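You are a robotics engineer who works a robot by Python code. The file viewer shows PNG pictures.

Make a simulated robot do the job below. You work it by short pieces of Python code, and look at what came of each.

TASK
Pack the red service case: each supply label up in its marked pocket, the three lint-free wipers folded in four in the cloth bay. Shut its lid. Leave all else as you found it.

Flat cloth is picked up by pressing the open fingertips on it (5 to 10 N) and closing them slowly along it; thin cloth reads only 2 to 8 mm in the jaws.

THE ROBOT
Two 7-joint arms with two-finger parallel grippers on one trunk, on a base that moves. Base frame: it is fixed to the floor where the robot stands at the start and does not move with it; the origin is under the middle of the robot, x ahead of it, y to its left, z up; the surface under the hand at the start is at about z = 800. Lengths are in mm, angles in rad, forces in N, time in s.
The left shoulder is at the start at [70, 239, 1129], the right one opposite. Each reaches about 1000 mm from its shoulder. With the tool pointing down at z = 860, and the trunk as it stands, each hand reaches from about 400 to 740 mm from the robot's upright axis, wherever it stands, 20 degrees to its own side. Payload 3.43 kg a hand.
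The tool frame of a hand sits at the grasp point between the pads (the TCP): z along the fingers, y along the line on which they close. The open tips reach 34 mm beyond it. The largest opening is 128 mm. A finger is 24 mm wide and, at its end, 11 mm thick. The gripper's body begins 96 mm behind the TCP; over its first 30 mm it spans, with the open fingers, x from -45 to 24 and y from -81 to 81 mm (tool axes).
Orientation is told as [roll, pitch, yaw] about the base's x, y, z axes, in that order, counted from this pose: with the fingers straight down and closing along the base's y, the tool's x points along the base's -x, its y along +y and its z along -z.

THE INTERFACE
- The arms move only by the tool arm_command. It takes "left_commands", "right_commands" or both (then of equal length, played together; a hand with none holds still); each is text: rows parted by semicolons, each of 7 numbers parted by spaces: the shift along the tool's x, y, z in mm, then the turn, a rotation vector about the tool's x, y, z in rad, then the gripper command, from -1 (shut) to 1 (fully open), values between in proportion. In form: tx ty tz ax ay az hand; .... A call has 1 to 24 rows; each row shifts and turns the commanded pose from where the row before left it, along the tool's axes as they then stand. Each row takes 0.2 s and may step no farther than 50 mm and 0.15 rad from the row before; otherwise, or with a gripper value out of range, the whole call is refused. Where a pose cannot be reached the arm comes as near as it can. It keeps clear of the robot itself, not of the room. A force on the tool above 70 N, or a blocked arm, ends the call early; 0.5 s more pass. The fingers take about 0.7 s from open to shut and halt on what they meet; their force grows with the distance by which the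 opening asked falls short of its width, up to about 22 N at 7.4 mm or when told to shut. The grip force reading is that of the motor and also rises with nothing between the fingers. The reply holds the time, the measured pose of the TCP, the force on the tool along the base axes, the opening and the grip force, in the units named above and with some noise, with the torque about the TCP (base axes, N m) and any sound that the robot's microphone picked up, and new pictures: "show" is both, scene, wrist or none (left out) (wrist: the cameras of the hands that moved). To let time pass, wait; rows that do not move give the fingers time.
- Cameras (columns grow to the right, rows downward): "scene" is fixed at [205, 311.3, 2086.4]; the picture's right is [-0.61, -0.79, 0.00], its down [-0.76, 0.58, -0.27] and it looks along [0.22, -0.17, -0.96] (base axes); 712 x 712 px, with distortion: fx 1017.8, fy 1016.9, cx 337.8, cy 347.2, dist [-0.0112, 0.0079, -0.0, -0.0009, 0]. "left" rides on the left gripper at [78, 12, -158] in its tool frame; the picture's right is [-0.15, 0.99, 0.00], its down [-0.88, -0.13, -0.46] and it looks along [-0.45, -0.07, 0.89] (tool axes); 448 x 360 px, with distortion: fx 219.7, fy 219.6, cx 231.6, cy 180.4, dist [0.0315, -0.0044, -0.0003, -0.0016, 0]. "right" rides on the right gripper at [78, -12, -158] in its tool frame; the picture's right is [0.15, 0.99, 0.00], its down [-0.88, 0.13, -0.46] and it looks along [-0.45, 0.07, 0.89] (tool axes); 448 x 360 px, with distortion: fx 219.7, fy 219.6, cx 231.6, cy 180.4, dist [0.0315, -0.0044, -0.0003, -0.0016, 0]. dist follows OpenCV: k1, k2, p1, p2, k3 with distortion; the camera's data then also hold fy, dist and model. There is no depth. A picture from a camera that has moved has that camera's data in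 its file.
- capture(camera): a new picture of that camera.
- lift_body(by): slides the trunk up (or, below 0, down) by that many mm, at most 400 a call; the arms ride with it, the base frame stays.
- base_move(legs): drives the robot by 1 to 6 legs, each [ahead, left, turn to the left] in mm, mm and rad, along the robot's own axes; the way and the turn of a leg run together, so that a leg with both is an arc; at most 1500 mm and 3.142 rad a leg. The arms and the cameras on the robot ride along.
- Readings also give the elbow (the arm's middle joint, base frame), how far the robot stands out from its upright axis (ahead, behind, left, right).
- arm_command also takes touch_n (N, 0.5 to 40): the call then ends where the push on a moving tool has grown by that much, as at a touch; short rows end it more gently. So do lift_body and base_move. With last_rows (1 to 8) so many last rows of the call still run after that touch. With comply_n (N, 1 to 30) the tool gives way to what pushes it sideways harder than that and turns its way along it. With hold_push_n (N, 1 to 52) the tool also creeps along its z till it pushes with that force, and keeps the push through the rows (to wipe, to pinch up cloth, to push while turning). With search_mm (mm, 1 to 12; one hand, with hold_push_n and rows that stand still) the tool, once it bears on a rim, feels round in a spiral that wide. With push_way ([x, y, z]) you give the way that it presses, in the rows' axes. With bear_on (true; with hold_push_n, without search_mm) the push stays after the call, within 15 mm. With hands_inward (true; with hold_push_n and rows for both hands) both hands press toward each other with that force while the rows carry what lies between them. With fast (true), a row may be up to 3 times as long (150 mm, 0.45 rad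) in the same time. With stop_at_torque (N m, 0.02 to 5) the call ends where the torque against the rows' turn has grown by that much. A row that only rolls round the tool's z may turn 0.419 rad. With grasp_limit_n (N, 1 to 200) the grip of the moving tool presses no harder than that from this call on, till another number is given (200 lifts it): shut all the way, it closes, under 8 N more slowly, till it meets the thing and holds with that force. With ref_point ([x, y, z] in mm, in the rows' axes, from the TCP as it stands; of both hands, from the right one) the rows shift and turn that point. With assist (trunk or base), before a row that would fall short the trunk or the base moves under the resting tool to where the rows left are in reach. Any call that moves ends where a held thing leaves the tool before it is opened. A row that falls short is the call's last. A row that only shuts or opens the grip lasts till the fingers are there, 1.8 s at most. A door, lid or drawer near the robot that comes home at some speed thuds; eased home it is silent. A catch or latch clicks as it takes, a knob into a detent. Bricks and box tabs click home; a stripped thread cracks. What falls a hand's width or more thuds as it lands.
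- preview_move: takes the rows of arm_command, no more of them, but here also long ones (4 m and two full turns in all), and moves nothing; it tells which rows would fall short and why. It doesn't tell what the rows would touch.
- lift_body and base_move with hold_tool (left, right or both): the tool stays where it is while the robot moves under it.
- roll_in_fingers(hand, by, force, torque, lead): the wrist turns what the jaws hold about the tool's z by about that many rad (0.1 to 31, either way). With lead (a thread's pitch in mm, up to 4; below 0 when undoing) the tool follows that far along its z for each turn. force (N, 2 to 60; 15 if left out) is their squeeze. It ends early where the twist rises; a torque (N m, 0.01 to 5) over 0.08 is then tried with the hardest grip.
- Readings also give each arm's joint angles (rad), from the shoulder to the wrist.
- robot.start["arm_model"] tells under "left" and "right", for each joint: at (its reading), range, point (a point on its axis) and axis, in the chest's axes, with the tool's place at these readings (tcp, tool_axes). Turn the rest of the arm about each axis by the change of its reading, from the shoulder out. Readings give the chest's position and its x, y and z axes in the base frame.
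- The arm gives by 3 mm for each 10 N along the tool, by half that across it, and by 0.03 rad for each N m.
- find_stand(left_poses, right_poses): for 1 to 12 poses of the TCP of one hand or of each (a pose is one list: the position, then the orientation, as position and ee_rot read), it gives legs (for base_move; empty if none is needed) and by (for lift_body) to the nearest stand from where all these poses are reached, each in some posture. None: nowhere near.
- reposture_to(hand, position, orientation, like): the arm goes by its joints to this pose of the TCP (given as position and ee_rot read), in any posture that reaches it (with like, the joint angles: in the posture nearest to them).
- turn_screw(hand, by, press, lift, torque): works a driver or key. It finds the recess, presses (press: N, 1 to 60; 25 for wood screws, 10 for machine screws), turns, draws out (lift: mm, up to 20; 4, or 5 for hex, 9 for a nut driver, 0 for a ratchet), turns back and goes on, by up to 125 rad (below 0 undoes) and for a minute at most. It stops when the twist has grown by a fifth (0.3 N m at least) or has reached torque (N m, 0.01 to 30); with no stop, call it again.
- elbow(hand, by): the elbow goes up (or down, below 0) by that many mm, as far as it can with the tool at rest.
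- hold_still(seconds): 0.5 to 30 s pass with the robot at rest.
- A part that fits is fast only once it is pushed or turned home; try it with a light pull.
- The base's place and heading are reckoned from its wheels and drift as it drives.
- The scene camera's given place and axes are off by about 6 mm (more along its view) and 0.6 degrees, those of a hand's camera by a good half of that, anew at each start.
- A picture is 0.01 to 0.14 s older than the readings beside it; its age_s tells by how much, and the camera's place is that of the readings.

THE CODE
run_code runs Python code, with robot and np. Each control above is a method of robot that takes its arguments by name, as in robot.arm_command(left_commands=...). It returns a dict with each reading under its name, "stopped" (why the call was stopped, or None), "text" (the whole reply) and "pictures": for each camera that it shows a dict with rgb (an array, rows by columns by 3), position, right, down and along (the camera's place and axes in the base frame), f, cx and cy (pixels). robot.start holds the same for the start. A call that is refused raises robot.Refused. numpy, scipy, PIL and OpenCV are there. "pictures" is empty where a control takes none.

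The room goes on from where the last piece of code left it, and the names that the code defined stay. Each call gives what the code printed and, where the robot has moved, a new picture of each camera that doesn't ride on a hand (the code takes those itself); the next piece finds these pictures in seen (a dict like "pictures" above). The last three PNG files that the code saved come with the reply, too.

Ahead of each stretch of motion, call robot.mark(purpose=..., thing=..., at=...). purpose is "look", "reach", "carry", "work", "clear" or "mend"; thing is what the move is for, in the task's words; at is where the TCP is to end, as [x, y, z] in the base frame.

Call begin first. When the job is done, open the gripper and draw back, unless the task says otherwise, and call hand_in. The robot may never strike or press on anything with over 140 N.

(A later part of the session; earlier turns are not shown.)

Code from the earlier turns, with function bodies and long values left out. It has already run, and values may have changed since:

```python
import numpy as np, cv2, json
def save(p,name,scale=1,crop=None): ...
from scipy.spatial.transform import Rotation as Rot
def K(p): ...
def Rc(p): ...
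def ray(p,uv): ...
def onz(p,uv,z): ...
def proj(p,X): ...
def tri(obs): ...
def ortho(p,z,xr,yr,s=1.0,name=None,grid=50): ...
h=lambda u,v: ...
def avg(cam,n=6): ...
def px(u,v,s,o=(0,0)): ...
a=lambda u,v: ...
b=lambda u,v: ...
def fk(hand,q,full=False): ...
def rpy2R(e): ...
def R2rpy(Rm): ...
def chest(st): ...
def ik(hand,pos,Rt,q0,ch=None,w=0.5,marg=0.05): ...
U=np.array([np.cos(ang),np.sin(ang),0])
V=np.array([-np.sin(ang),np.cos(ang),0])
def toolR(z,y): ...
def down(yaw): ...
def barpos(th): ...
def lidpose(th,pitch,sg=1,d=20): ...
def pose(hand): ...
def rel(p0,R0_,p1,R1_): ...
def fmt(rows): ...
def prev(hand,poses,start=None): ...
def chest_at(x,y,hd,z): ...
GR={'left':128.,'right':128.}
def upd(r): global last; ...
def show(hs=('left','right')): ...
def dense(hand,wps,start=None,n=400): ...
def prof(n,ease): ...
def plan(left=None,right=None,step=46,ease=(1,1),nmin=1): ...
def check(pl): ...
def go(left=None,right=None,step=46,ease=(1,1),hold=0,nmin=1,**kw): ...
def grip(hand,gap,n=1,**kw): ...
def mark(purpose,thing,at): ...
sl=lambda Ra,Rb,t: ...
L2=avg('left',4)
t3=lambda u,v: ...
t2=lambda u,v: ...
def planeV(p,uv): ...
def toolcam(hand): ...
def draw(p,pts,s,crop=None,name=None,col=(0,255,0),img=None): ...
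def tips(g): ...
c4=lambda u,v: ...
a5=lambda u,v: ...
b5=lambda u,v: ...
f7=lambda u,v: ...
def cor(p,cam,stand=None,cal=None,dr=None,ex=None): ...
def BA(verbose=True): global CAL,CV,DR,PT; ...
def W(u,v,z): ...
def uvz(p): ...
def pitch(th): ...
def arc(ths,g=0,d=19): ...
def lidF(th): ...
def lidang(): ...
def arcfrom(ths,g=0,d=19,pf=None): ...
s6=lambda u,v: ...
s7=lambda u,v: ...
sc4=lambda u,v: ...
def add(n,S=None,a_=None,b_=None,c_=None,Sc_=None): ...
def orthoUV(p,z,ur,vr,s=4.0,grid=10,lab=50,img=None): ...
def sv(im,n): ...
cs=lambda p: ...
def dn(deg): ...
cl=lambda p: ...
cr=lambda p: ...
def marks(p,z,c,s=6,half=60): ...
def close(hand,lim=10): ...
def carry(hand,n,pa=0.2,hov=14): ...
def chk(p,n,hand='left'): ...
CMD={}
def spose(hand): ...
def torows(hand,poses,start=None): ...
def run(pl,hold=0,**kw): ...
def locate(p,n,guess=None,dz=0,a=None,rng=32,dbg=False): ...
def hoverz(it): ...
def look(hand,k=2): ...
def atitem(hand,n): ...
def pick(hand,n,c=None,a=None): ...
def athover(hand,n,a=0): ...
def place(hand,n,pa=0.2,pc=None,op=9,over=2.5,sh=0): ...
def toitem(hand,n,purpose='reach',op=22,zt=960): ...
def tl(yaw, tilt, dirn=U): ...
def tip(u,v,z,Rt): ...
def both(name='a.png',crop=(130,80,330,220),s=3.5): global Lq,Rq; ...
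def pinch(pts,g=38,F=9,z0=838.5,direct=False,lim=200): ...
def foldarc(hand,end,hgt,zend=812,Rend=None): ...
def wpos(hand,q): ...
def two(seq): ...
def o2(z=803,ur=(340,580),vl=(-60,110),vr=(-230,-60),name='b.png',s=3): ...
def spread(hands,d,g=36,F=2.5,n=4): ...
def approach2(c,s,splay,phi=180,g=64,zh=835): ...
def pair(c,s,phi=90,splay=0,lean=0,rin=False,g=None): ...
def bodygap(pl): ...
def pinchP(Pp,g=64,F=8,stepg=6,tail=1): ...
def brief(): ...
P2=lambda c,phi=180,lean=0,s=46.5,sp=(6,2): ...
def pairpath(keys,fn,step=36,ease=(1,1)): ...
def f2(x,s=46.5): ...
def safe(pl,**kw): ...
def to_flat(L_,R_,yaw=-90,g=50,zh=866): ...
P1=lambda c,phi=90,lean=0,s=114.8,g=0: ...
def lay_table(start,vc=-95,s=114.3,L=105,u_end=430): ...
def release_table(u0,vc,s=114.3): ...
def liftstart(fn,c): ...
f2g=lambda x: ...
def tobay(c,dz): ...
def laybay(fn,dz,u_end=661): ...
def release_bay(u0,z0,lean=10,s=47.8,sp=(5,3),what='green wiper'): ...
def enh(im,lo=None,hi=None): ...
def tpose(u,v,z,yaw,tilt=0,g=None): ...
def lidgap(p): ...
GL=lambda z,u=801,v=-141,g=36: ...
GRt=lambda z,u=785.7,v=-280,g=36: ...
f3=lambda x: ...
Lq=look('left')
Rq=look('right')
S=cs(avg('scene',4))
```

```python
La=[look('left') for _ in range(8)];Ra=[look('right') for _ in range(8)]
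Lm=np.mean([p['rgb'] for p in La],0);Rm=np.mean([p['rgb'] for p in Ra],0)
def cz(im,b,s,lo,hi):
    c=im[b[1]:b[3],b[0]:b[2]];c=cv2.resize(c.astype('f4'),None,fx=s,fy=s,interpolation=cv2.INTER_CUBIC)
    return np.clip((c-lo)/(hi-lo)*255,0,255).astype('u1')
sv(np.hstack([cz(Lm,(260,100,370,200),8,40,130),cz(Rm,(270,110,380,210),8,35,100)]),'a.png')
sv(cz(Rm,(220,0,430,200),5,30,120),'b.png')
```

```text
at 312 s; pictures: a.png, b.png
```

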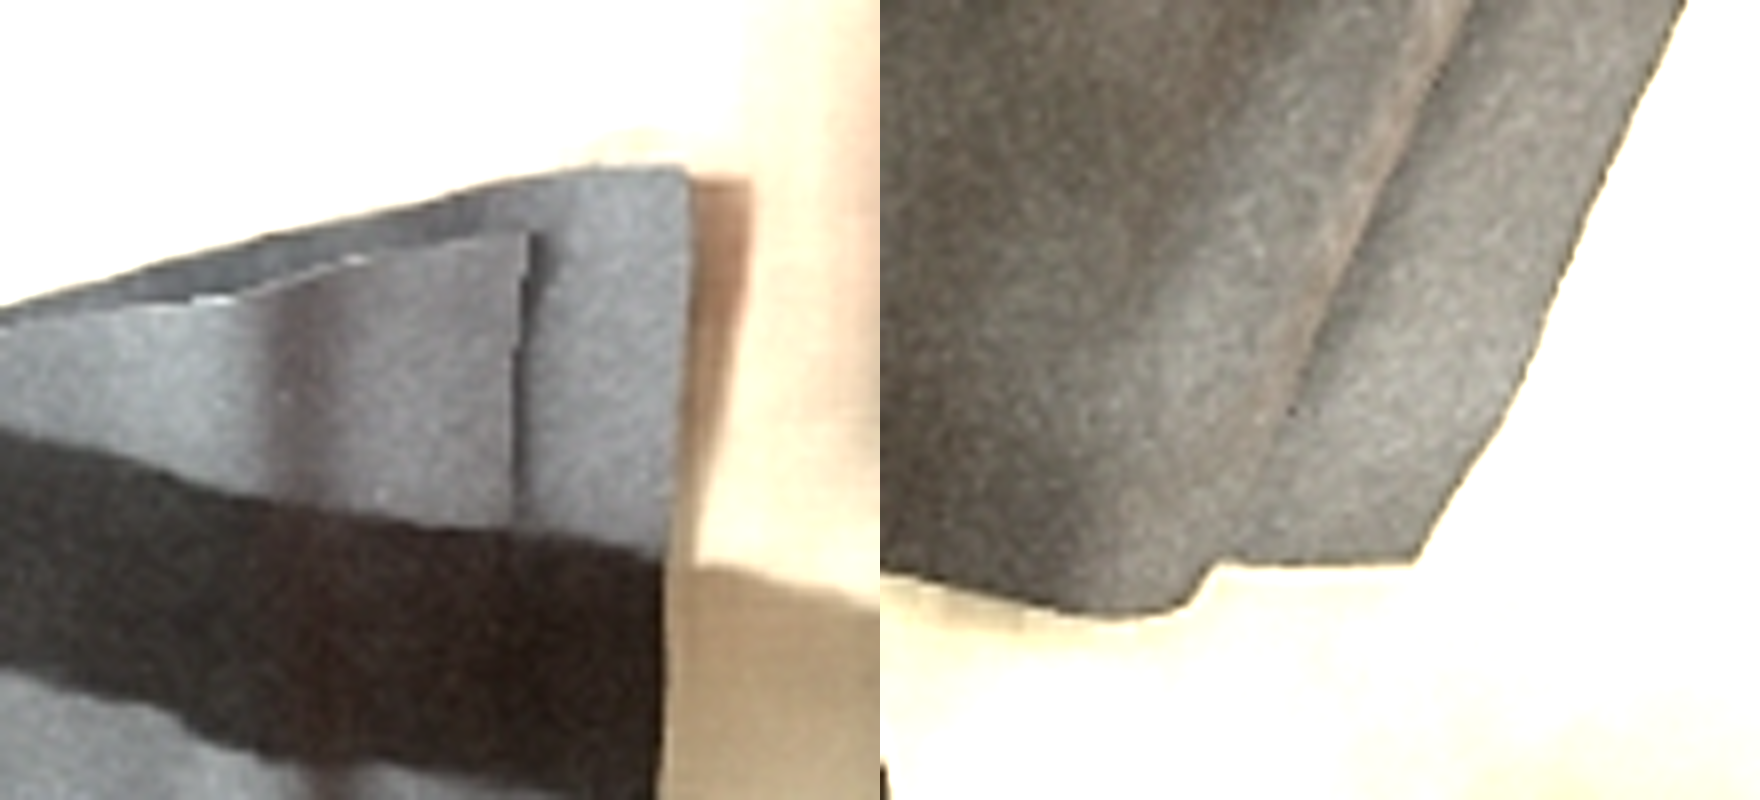

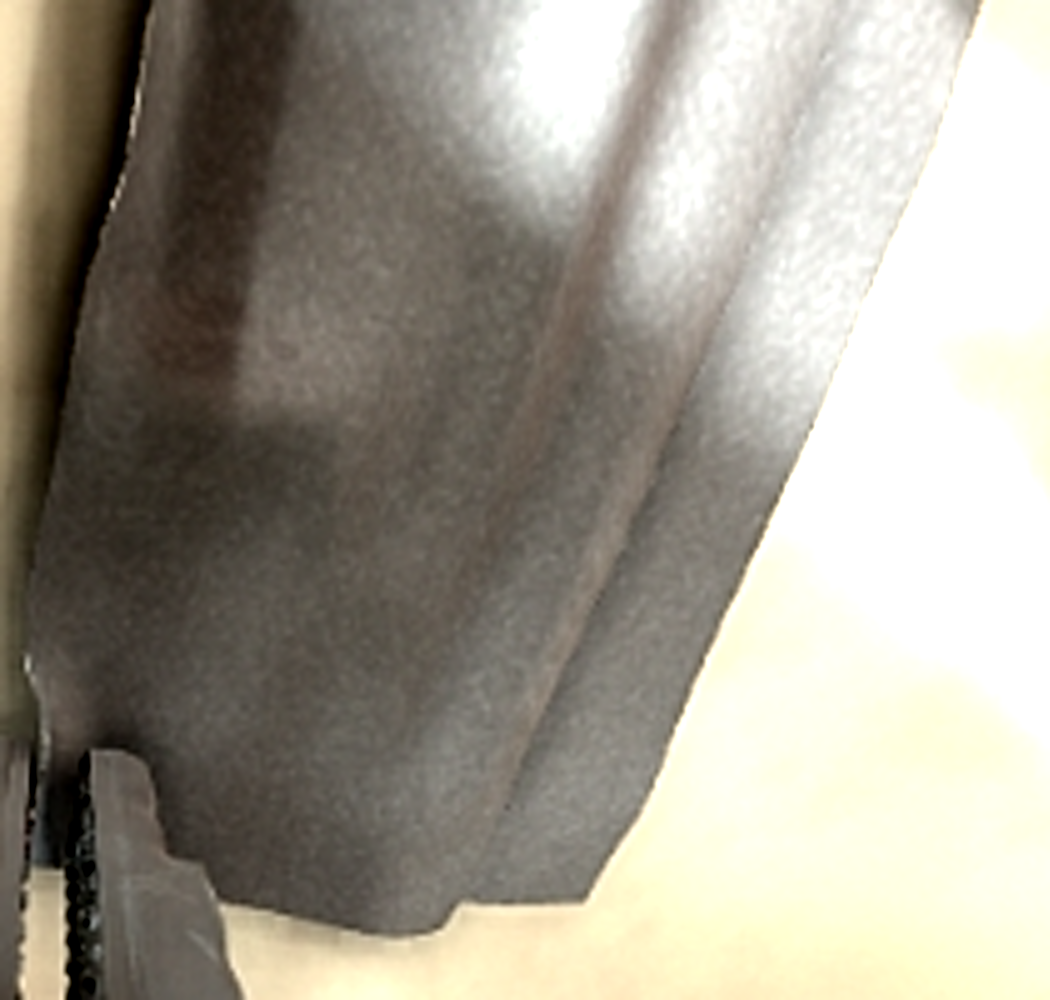

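```python
L0=dict(La[-1]);L0['rgb']=Lm.round().astype('u1');R0=dict(Ra[-1]);R0['rgb']=Rm.round().astype('u1')
mark('clear','grey wiper',W(390,-1,852))
release_table(430,-110.3,s=109);brief()
L1=look('left',6);R1=look('right',6);S=cs(avg('scene',4))
sv(np.hstack([draw(L1,[],2,(0,0,448,360)),draw(R1,[],2,(0,0,448,360))]),'a.png')
sv(np.hstack([enh(orthoUV(L1,803,(380,580),(-140,60),4),30,170),enh(orthoUV(R1,803,(380,580),(-290,-90),4),30,140)]),'b.png')
sv(enh(orthoUV(S,803,(350,620),(-300,60),4,grid=50),30,150),'c.png')
```

```text
5 every row is in reach gap 69
t 313.9 [('left', [389.3, -1.0, 817.8], 'gap', 39.6, 'gf', 0.1, [0.8, -0.3, -1.4]), ('right', [389.4, -218.9, 817.8], 'gap', 40.2, 'gf', 0.0, [0.3, -0.4, -0.7])] None
at 314 s; pictures: scene, a.png, b.png, c.png
```

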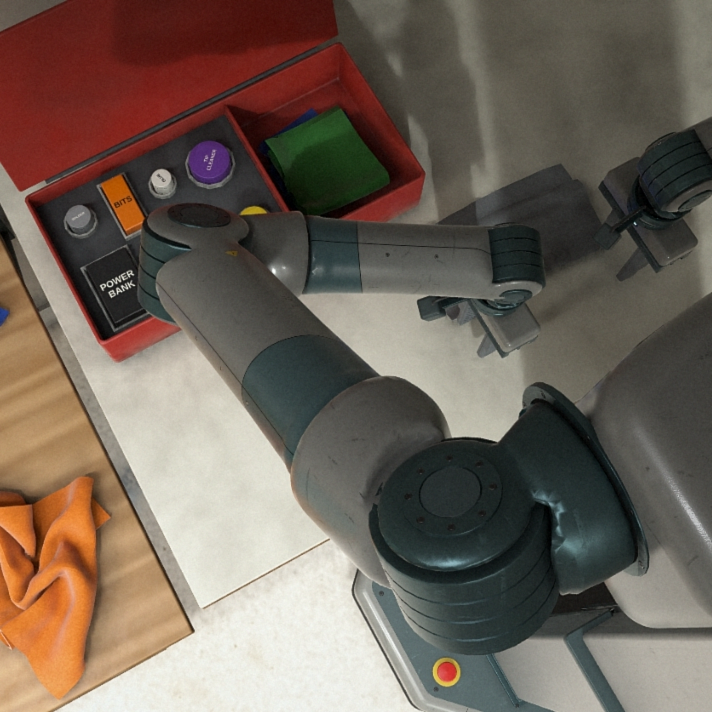

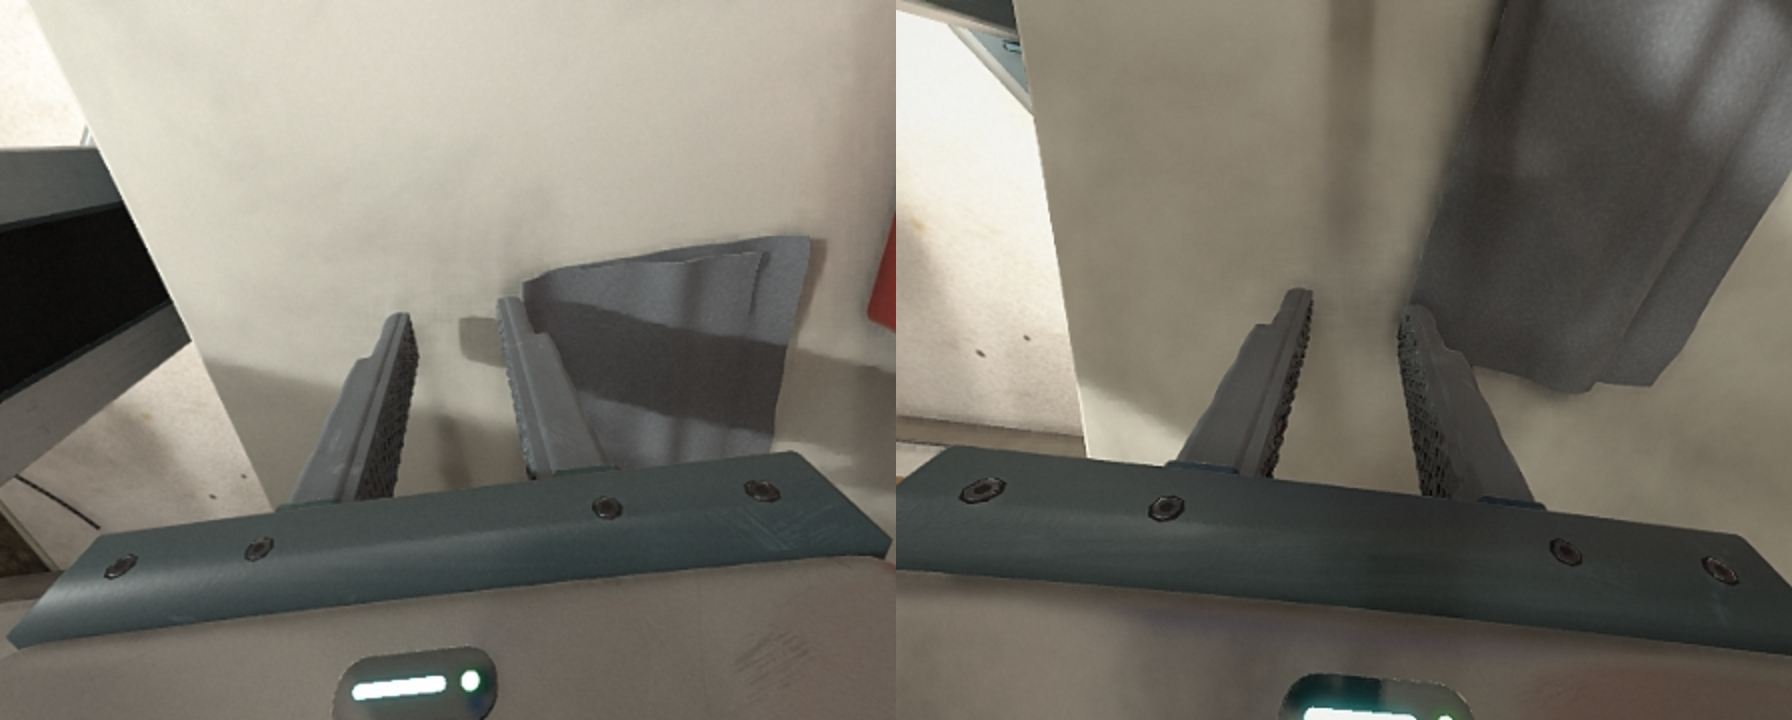

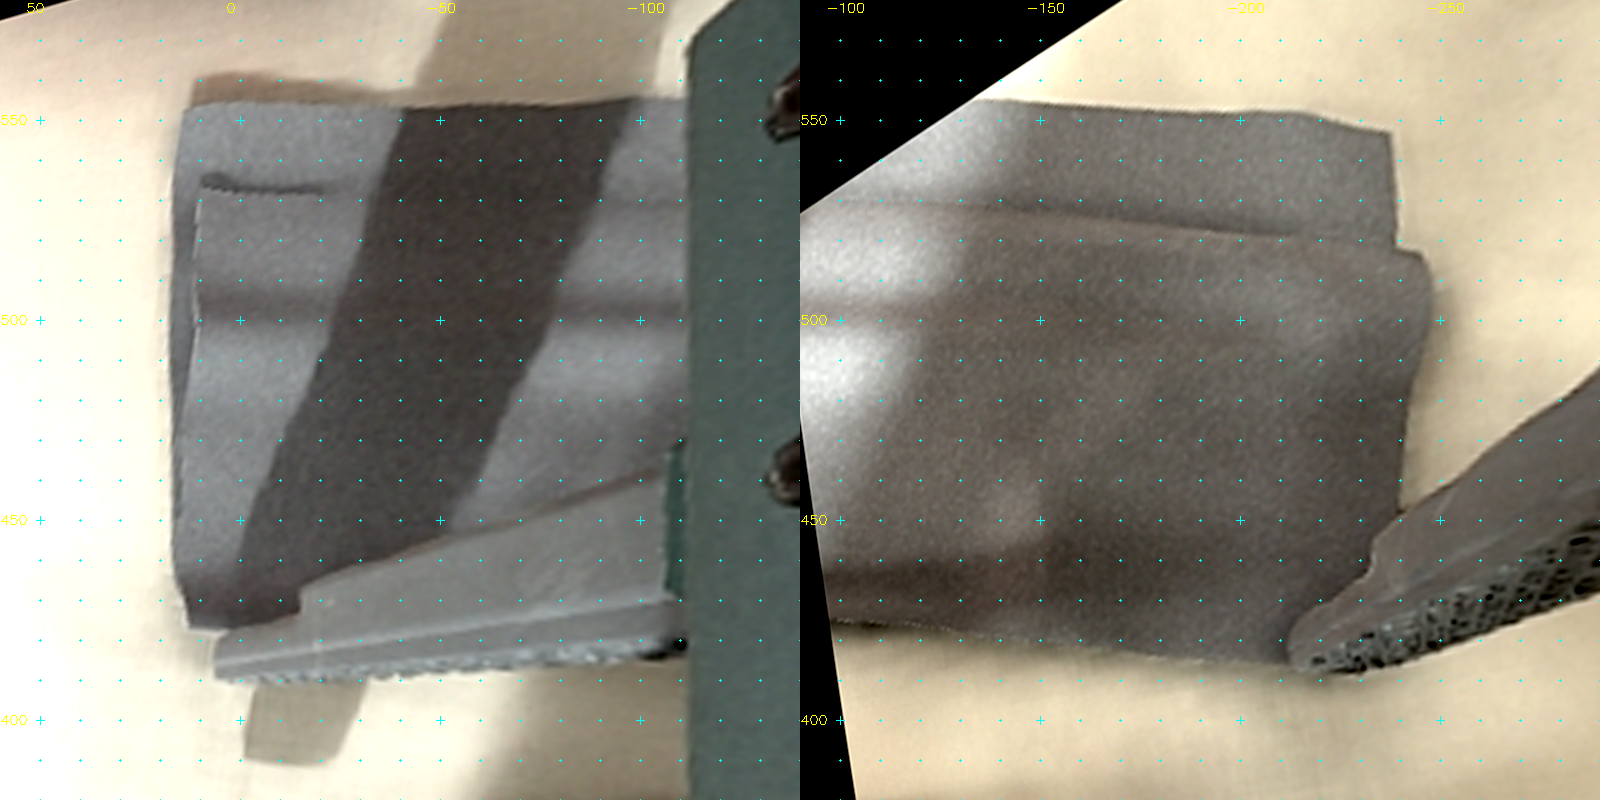

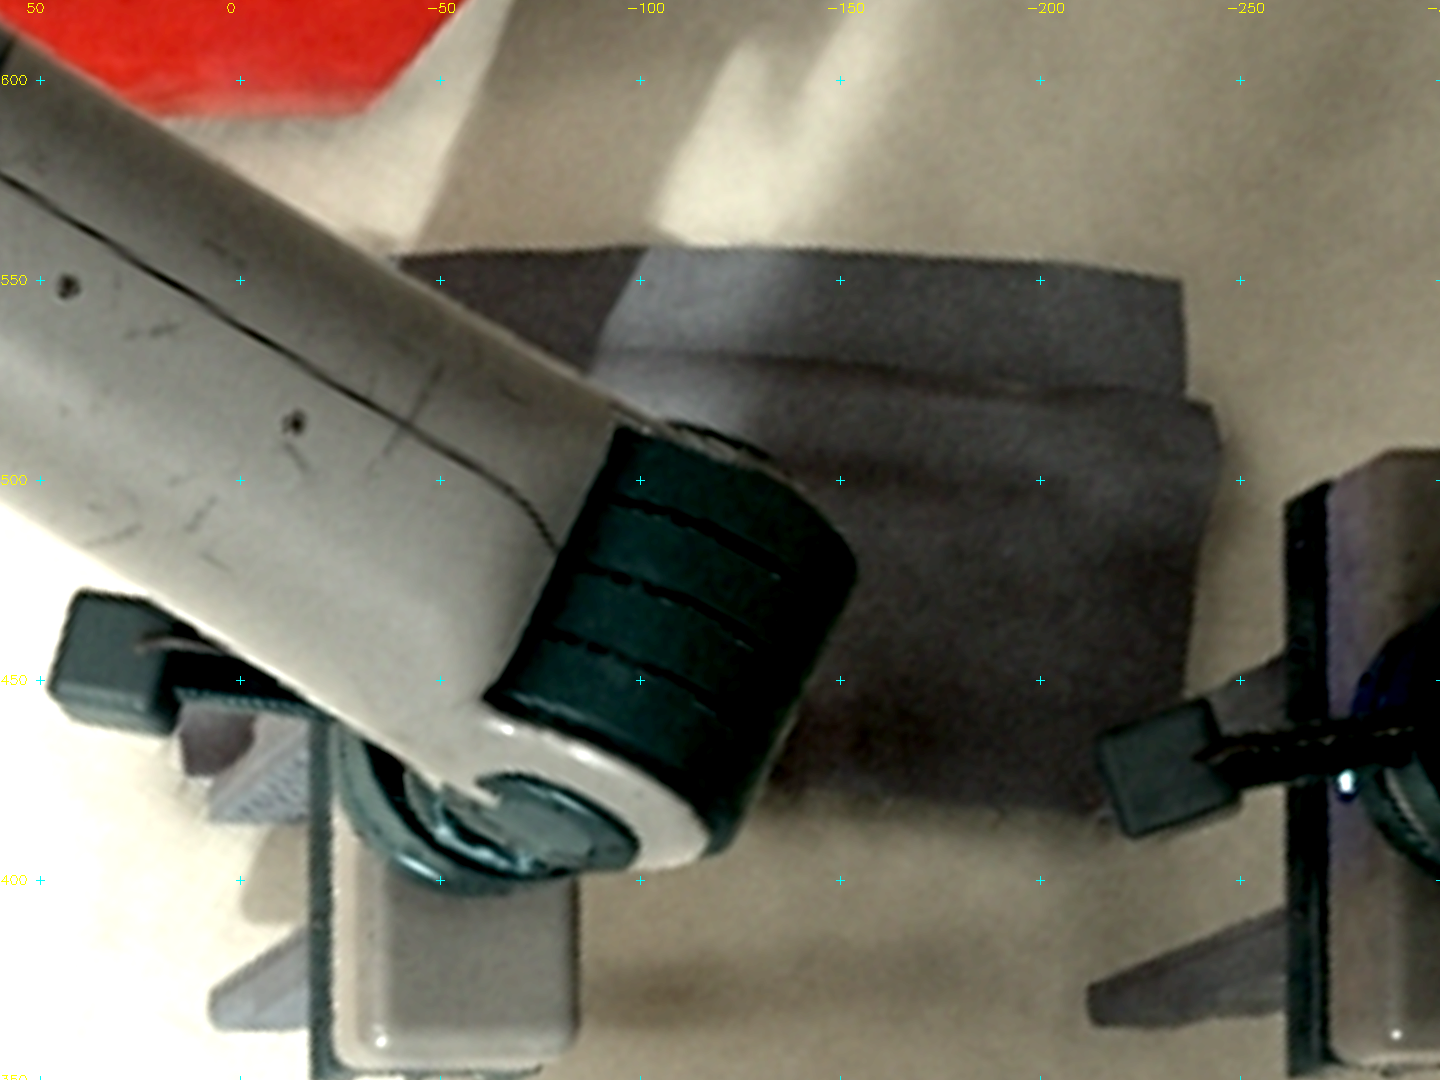

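```python
def TP(u,v,z,tilt=0,g=30):
    # tips' midpoint at (u,v,z); tilt>0: far finger lower
    R=Rot.from_rotvec(V*np.radians(tilt)).as_matrix()@dn(-90)
    return (W(u,v,z)-R[:,2]*34,R,g)
p_,R_,_=TP(535,-26,824,2);print('far finger dz per +21mm',(R_[:,1]*np.sign(R_[:,1]@U)*21)[2])
mark('work','grey wiper',W(543,-26,836))
pl=plan([TP(400,-5,850,0,36),TP(500,-22,850,1,30),TP(535,-26,824,2,28)],[TP(400,-215,850,0,38),TP(497,-199,850,1,34),TP(530,-196,824,2,34)],step=40)
print('lid',lidgap(pl) if True else '')
safe(pl);brief()
L2=look('left',6);R2=look('right',6)
sv(np.hstack([draw(L2,[],2,(0,0,448,360)),draw(R2,[],2,(0,0,448,360))]),'a.png')
sv(np.hstack([enh(orthoUV(L2,802,(400,600),(-140,60),4),30,170),enh(orthoUV(R2,802,(400,600),(-270,-70),4),30,140)]),'b.png')
```

```text
far finger dz per +21mm -0.7328894307525202
Traceback (most recent call last):
  File "code103", line 8, in <module>
    print('lid',lidgap(pl) if True else '')
                ~~~~~~^^^^
  File "code88", line 8, in lidgap
    def lidgap(p): return round(cdist(p[0]+GP@p[1].T,LIDP).min())
                                      ~^^^
KeyError: 0
at 314 s; pictures: none, as the robot has not moved
```

```python
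print('lid',min(lidgap(p) for p in pl['left']))
safe(pl);brief()
L2=look('left',6);R2=look('right',6)
sv(np.hstack([draw(L2,[],2,(0,0,448,360)),draw(R2,[],2,(0,0,448,360))]),'a.png')
sv(np.hstack([enh(orthoUV(L2,802,(400,600),(-140,60),4),30,170),enh(orthoUV(R2,802,(400,600),(-270,-70),4),30,140)]),'b.png')
```

```text
lid 204
6 every row is in reach gap 22
t 315.6 [('left', [535.9, -26.0, 824.1], 'gap', 28.4, 'gf', 0.0, [0.7, -0.2, -0.6]), ('right', [530.4, -196.9, 824.2], 'gap', 34.2, 'gf', 0.0, [0.0, -0.2, 0.2])] None
at 316 s; pictures: scene, a.png, b.png
```

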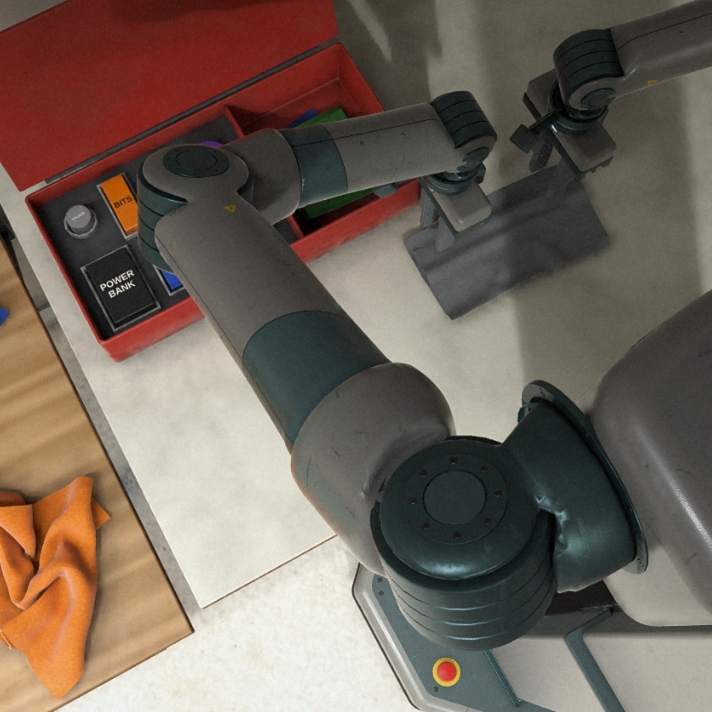

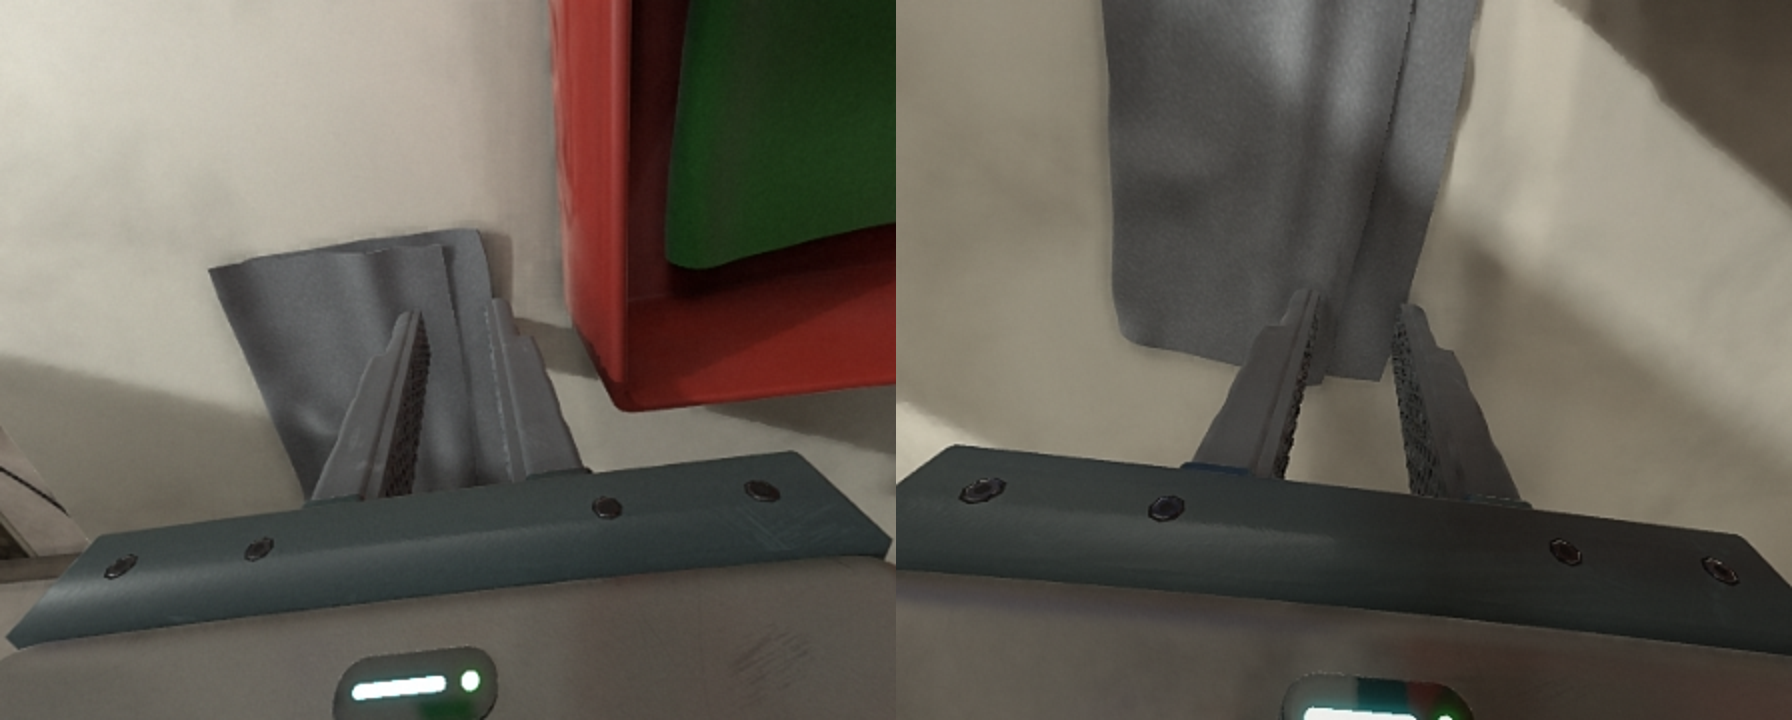

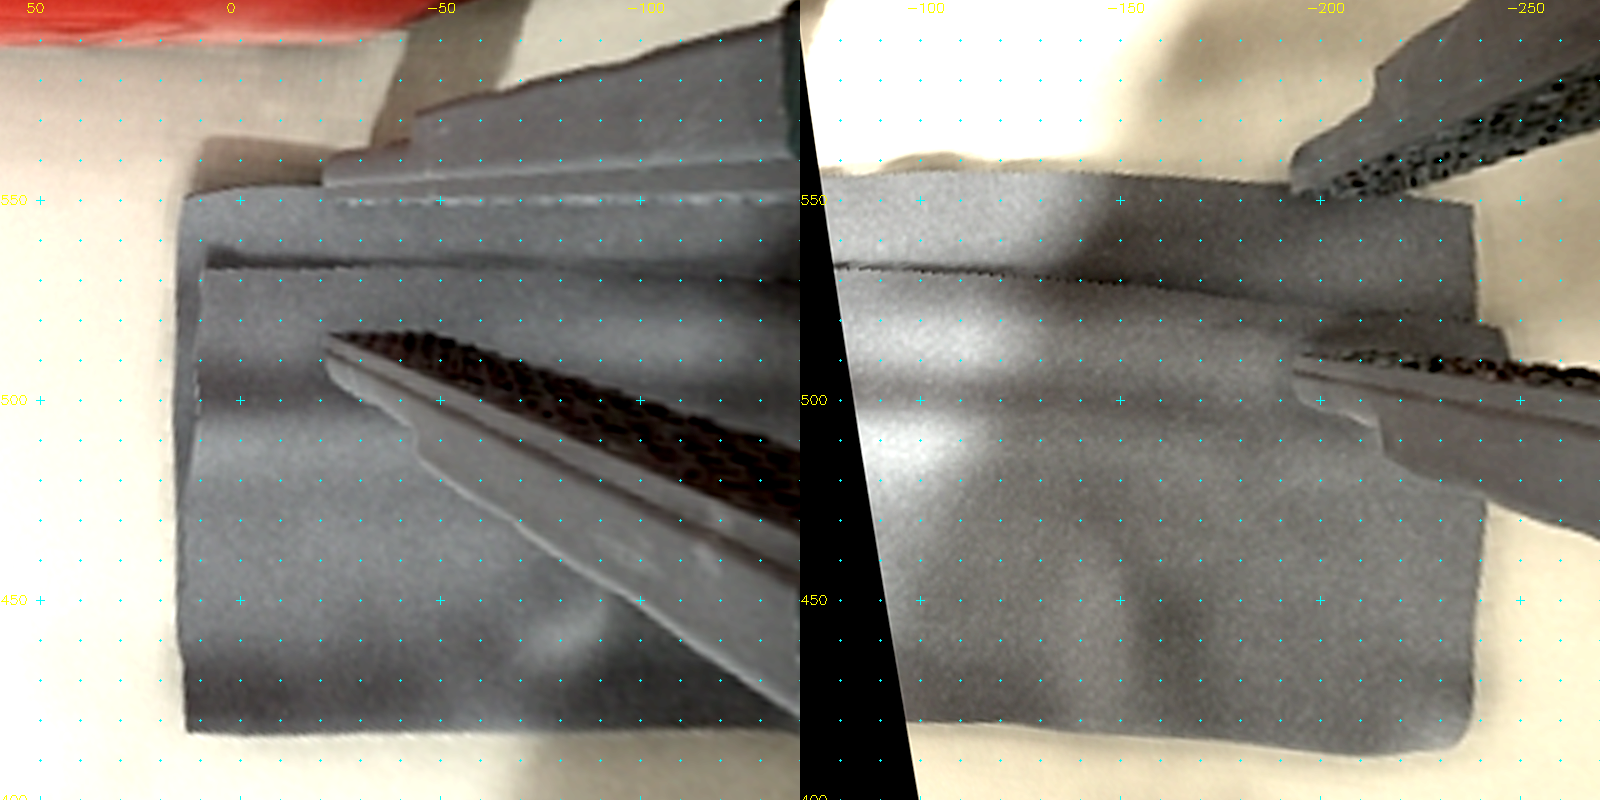

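```python
print([k for k in last.keys()]); 
def tq():
    return last['text'][:1500]
go([TP(533,-26,804.5,2,28)],[TP(529.5,-195.5,804.5,2,34)],step=14,nmin=2)
T0=dict(last);print(tq())
rows={hd+'_commands':fmt([[0,0,0,0,0,0,GR[hd]/64-1]]*4) for hd in('left','right')};CMD.clear()
upd(robot.arm_command(**rows,hold_push_n=5));brief();print(tq())
L3=look('left',3);R3=look('right',3)
sv(np.hstack([draw(L3,[],4,(130,80,330,220)),draw(R3,[],4,(130,80,330,220))]),'a.png')
```

```text
['stopped', 'text', 'time_s', 'left_position', 'left_ee_rot', 'left_ft_force', 'left_torque', 'left_finger_gap', 'left_grip_force', 'left_joint angles', 'left_elbow', 'right_position', 'right_ee_rot', 'right_ft_force', 'right_torque', 'right_finger_gap', 'right_grip_force', 'right_joint angles', 'right_elbow', "left joints allow a turn about the tool's z of", "right joints allow a turn about the tool's z of", 'trunk travel left (down, up)', 'robot x, y, heading', 'stands out', 'chest position', 'chest axes', 'pictures']
time_s: 316.6
left_position: [523.2, -107.7, 837.6]
left_ee_rot: [-0.03, 0.002, -1.724]
left_ft_force: [0.5, 0.6, -1.1]
left_torque: [-0.1, 0.08, 0.0]
left_finger_gap: 28.4
left_grip_force: 0.0
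left_joint angles: [1.079, 0.141, -1.969, 1.536, 1.077, -1.138, 0.035]
left_elbow: [558.0, 191.0, 1232.0]
right_position: [494.8, -273.6, 838.7]
right_ee_rot: [-0.033, 0.002, -1.73]
right_ft_force: [0.6, -0.2, 0.1]
right_torque: [0.04, 0.11, 0.0]
right_finger_gap: 34.2
right_grip_force: 0.1
right_joint angles: [0.848, 0.681, -1.627, 1.789, -2.232, 1.237, -0.332]
right_elbow: [333.0, -537.0, 1210.0]
left joints allow a turn about the tool's z of: [3.142, -3.84]
right joints allow a turn about the tool's z of: [4.014, -3.142]
trunk travel left (down, up): [-924.0, 16.0]
robot x, y, heading: [79.0, -6.8, -0.153]
stands out: [540.0, 300.0, 340.0, 560.0]
chest position: [84.8, -9.1, 1444.5]
chest axes: [[0.9877, -0.1563, -0.0038], [0.1563, 0.9877, 0.001], [0.0036, -0.0016, 1.0]]
t 317.7 [('left', [532.7, -26.4, 802.3], 'gap', 28.2, 'gf', 0.1, [0.1, 1.0, 5.3]), ('right', [529.0, -194.6, 801.8], 'gap', 34.0, 'gf', 0.0, [-0.2, -1.5, 8.2])] None
time_s: 317.7
left_position: [523.3, -107.8, 836.3]
left_ee_rot: [-0.026, 0.002, -1.724]
left_ft_force: [0.1, 1.0, 5.3]
left_mean force: [0.35, 0.54, 3.86]
left_torque: [0.09, 0.01, 0.02]
left_finger_gap: 28.2
left_grip_force: 0.1
left_joint angles: [1.075, 0.14, -1.969, 1.529, 1.073, -1.136, 0.033]
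left_elbow: [557.0, 190.0, 1230.0]
right_position: [494.0, -273.5, 835.8]
right_ee_rot: [-0.03, 0.002, -1.73]
right_ft_force: [-0.2, -1.5, 8.2]
right_mean force: [0.21, -0.7, 3.06]
right_torque: [0.0, -0.04, -0.01]
right_finger_gap: 34.0
right_grip_force: 0.0
right_joint angles: [0.843, 0.679, -1.628, 1.78, -2.239, 1.23, -0.332]
right_elbow: [333.0, -536.0, 1208.0]
left joints allow a turn about the tool's z of: [3.142, -3.84]
right joints allow a turn about the tool's z of: [4.014, -3.142]
trunk travel left (down, up): [-924.0, 16.0]
robot x, y, heading: [79.0, -6.8, -0.153]
stands out: [540.0, 300.0, 340.0, 560.0]
chest position: [83.1, -8.4, 1444.8]
chest axes: [[0.9877, -0.1563, -0.0026], [0.1563, 0.9877, 0.0007], [0.0024, -0.0011, 1.0]]
at 318 s; pictures: scene, a.png
```

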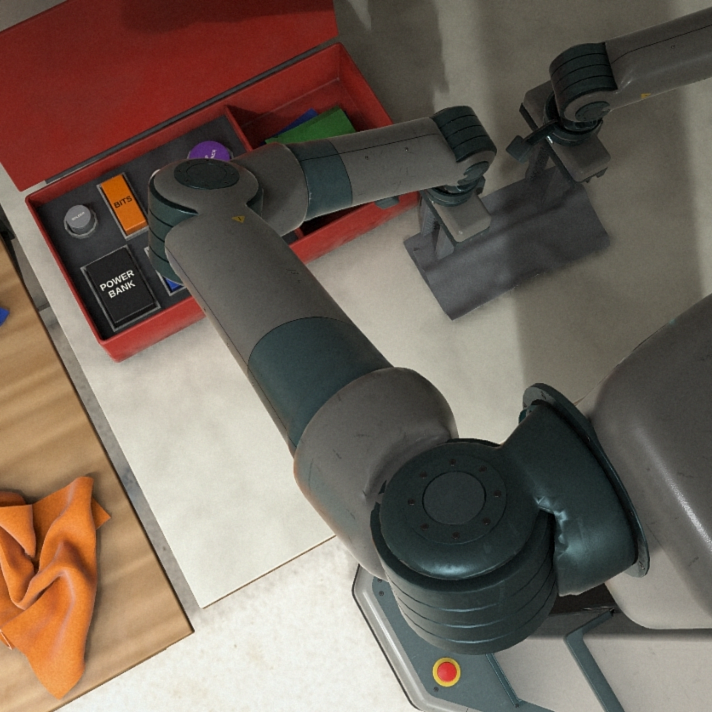

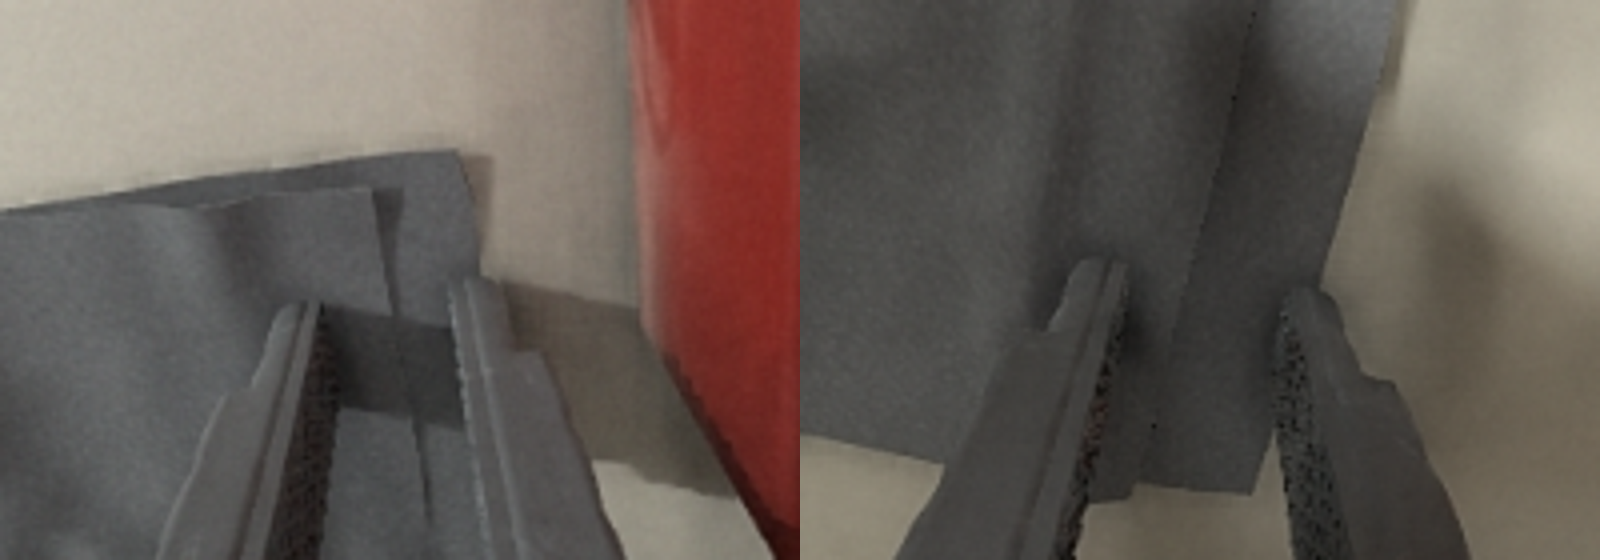

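```python
rows={}
for hd,g0,tl in(('left',28,-.2),('right',34,-1.0)):
    R=pose(hd)[1];rv=R.T@V*np.radians(tl);dg=(g0-12.4)/5
    rr=[[0,0,0,*rv,g0/64-1]]+[[*(R.T@U*dg/2),0,0,0,(g0-dg*(i+1))/64-1] for i in range(5)]
    rows[hd+'_commands']=fmt(rr);GR[hd]=12.4
upd(robot.arm_command(**rows,hold_push_n=5));brief()
L3=look('left',4);R3=look('right',4)
sv(np.hstack([draw(L3,[],4,(100,40,330,240)),draw(R3,[],4,(100,40,330,240))]),'a.png')
sv(np.hstack([enh(orthoUV(L3,802,(400,600),(-140,60),4),30,170),enh(orthoUV(R3,802,(400,600),(-270,-70),4),30,140)]),'b.png')
```

```text
t 319.3 [('left', [539.9, -26.5, 802.3], 'gap', 12.0, 'gf', 1.7, [-1.3, 0.5, 4.0]), ('right', [539.5, -194.5, 801.8], 'gap', 12.0, 'gf', 0.9, [-1.8, -0.2, 6.0])] None
at 319 s; pictures: scene, a.png, b.png
```

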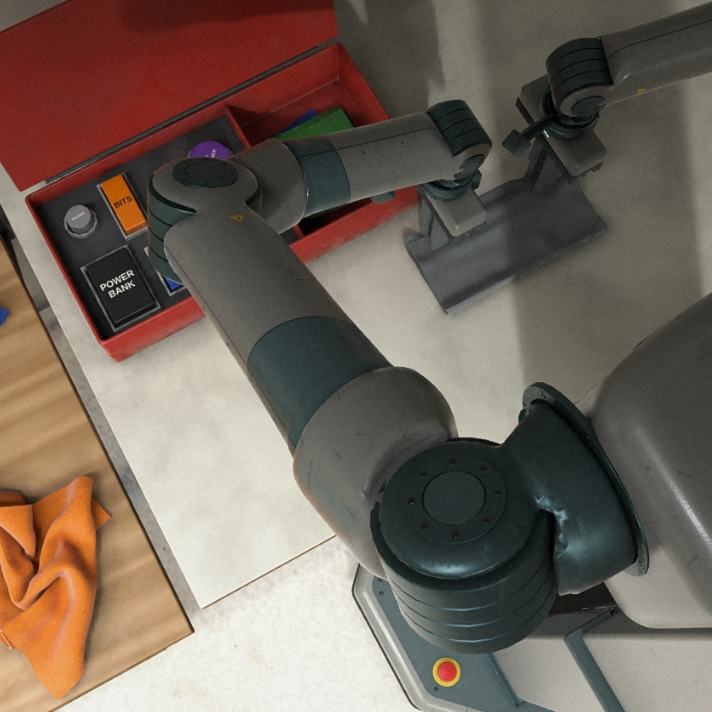

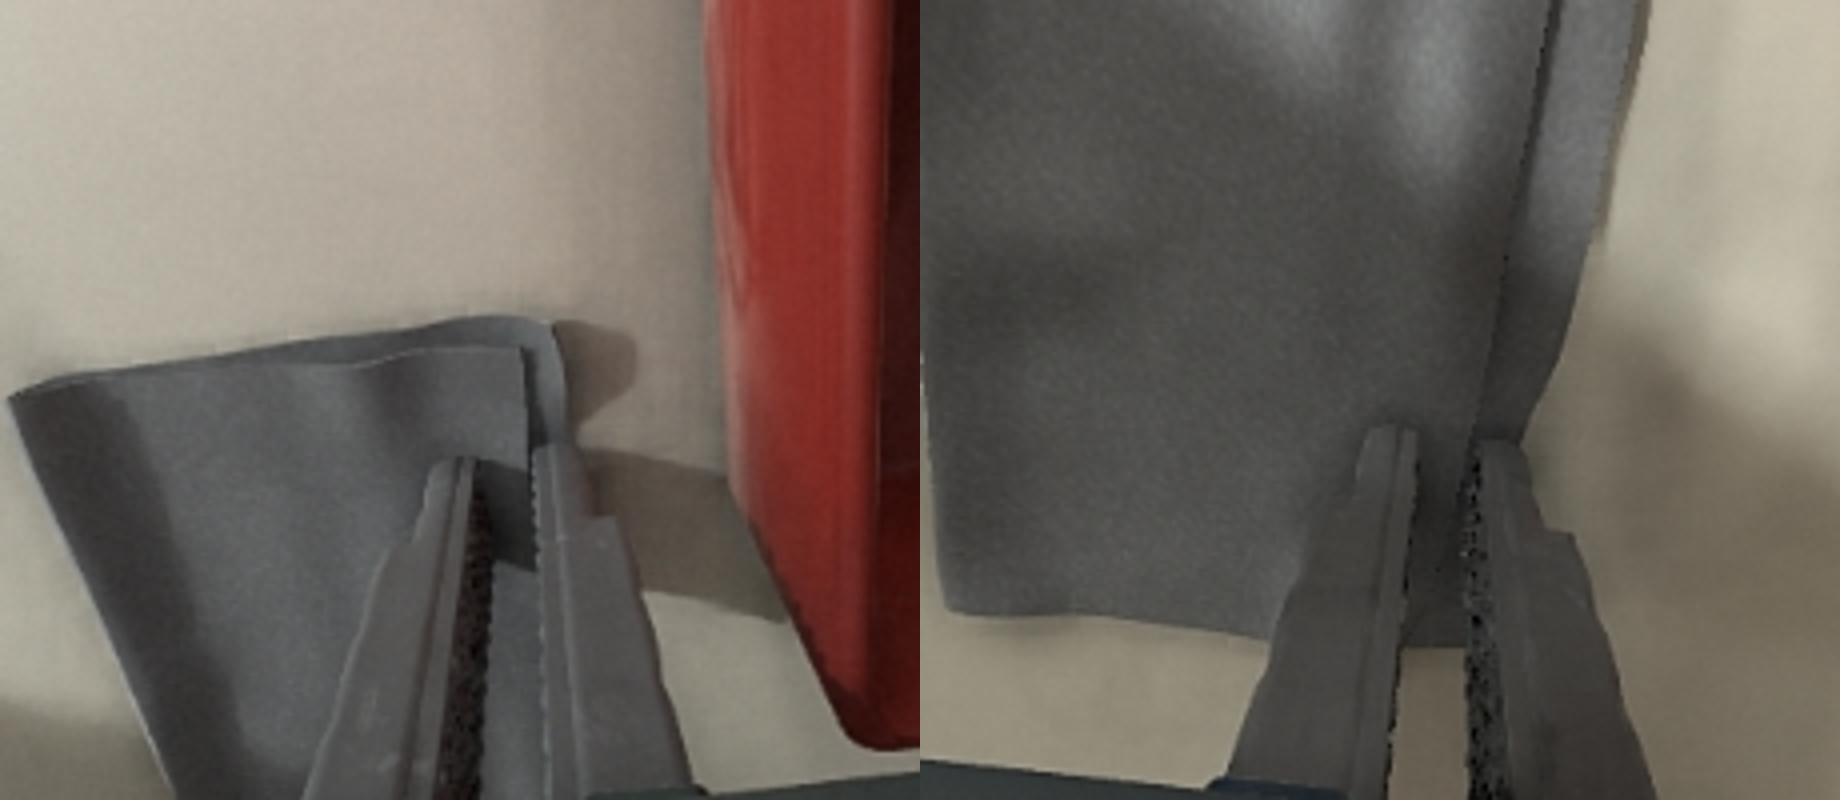

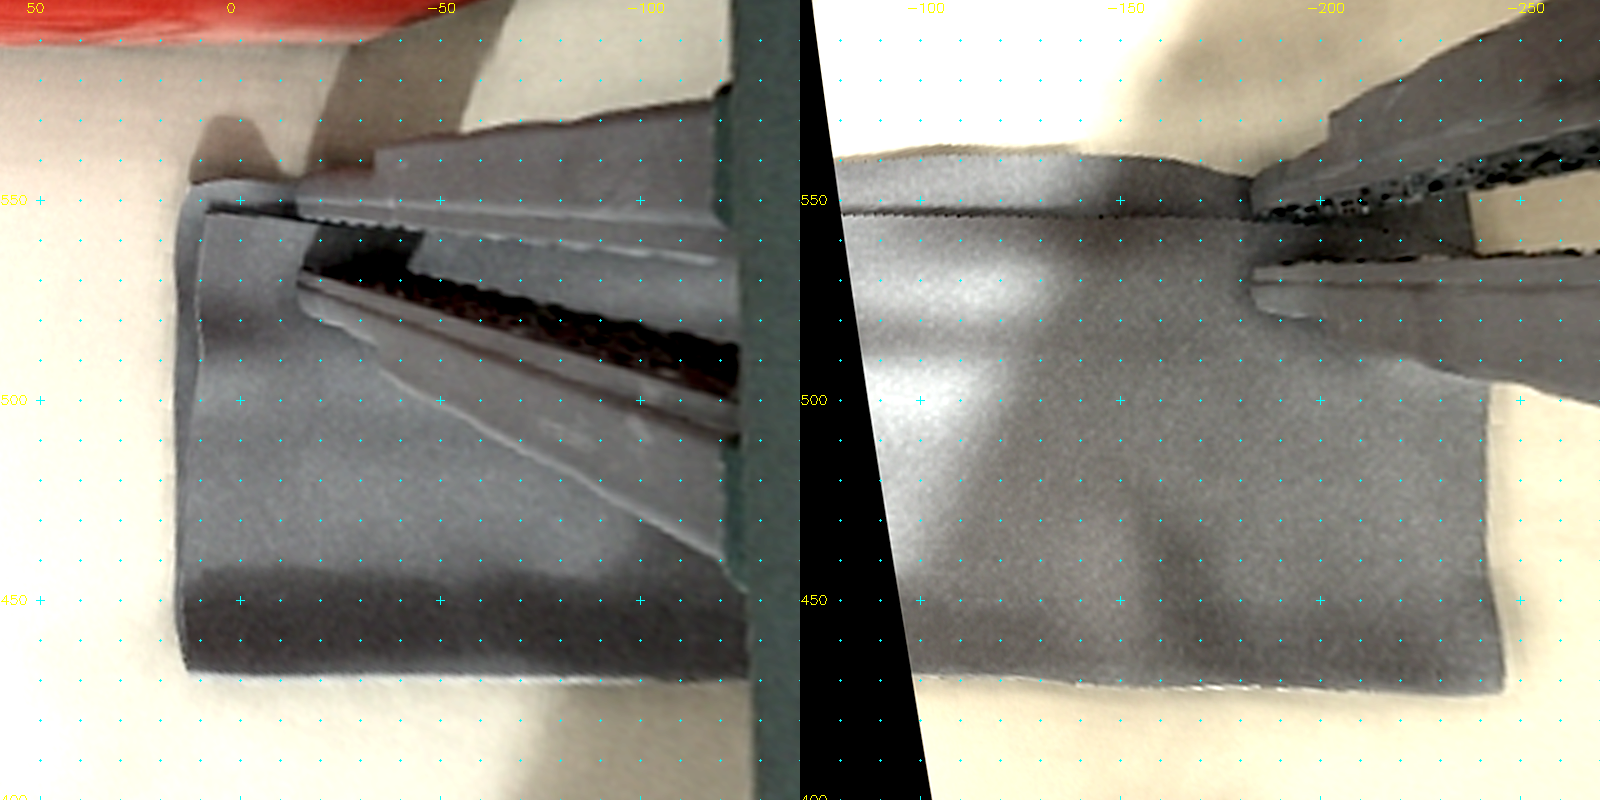

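```python
for s_,sp_ in((47,(6,2)),(42,(8,4)),(38,(9,5)),(37,(10,6)),(36,(10,6)),(38,(10,4))):
    P=pair((503,-113,806),s_,180,sp_,g=64);print(s_,sp_,bodygap({h:[P[h]] for h in P}))
P=pair((478.5,-113,806),50,180,(4,2),g=64);print('green',bodygap({h:[P[h]] for h in P}))
mark('reach','grey wiper',W(466,-113,840))
go([TP(539.5,-26.5,812,1.5,12.4),TP(535,-27,836,1,20)],[TP(539.5,-194.5,812,1,12.4),TP(539.5,-194,836,1,20)],step=20);brief()
L3=look('left',4);R3=look('right',4);S=cs(avg('scene',4))
sv(np.hstack([enh(orthoUV(L3,802,(400,600),(-140,60),4),30,170),enh(orthoUV(R3,802,(400,600),(-270,-70),4),30,140)]),'b.png')
sv(enh(orthoUV(S,803,(380,620),(-300,60),4,grid=50),30,150),'c.png')
```

```text
47 (6, 2) [23]
42 (8, 4) [22]
38 (9, 5) [19]
37 (10, 6) [21]
36 (10, 6) [19]
38 (10, 4) [19]
green [24]
t 320.3 [('left', [535.3, -26.0, 834.3], 'gap', 20.0, 'gf', 0.3, [0.6, -0.3, -1.0]), ('right', [540.7, -194.2, 834.4], 'gap', 19.8, 'gf', 0.0, [-0.2, -0.4, -0.2])] None
at 320 s; pictures: scene, b.png, c.png
```

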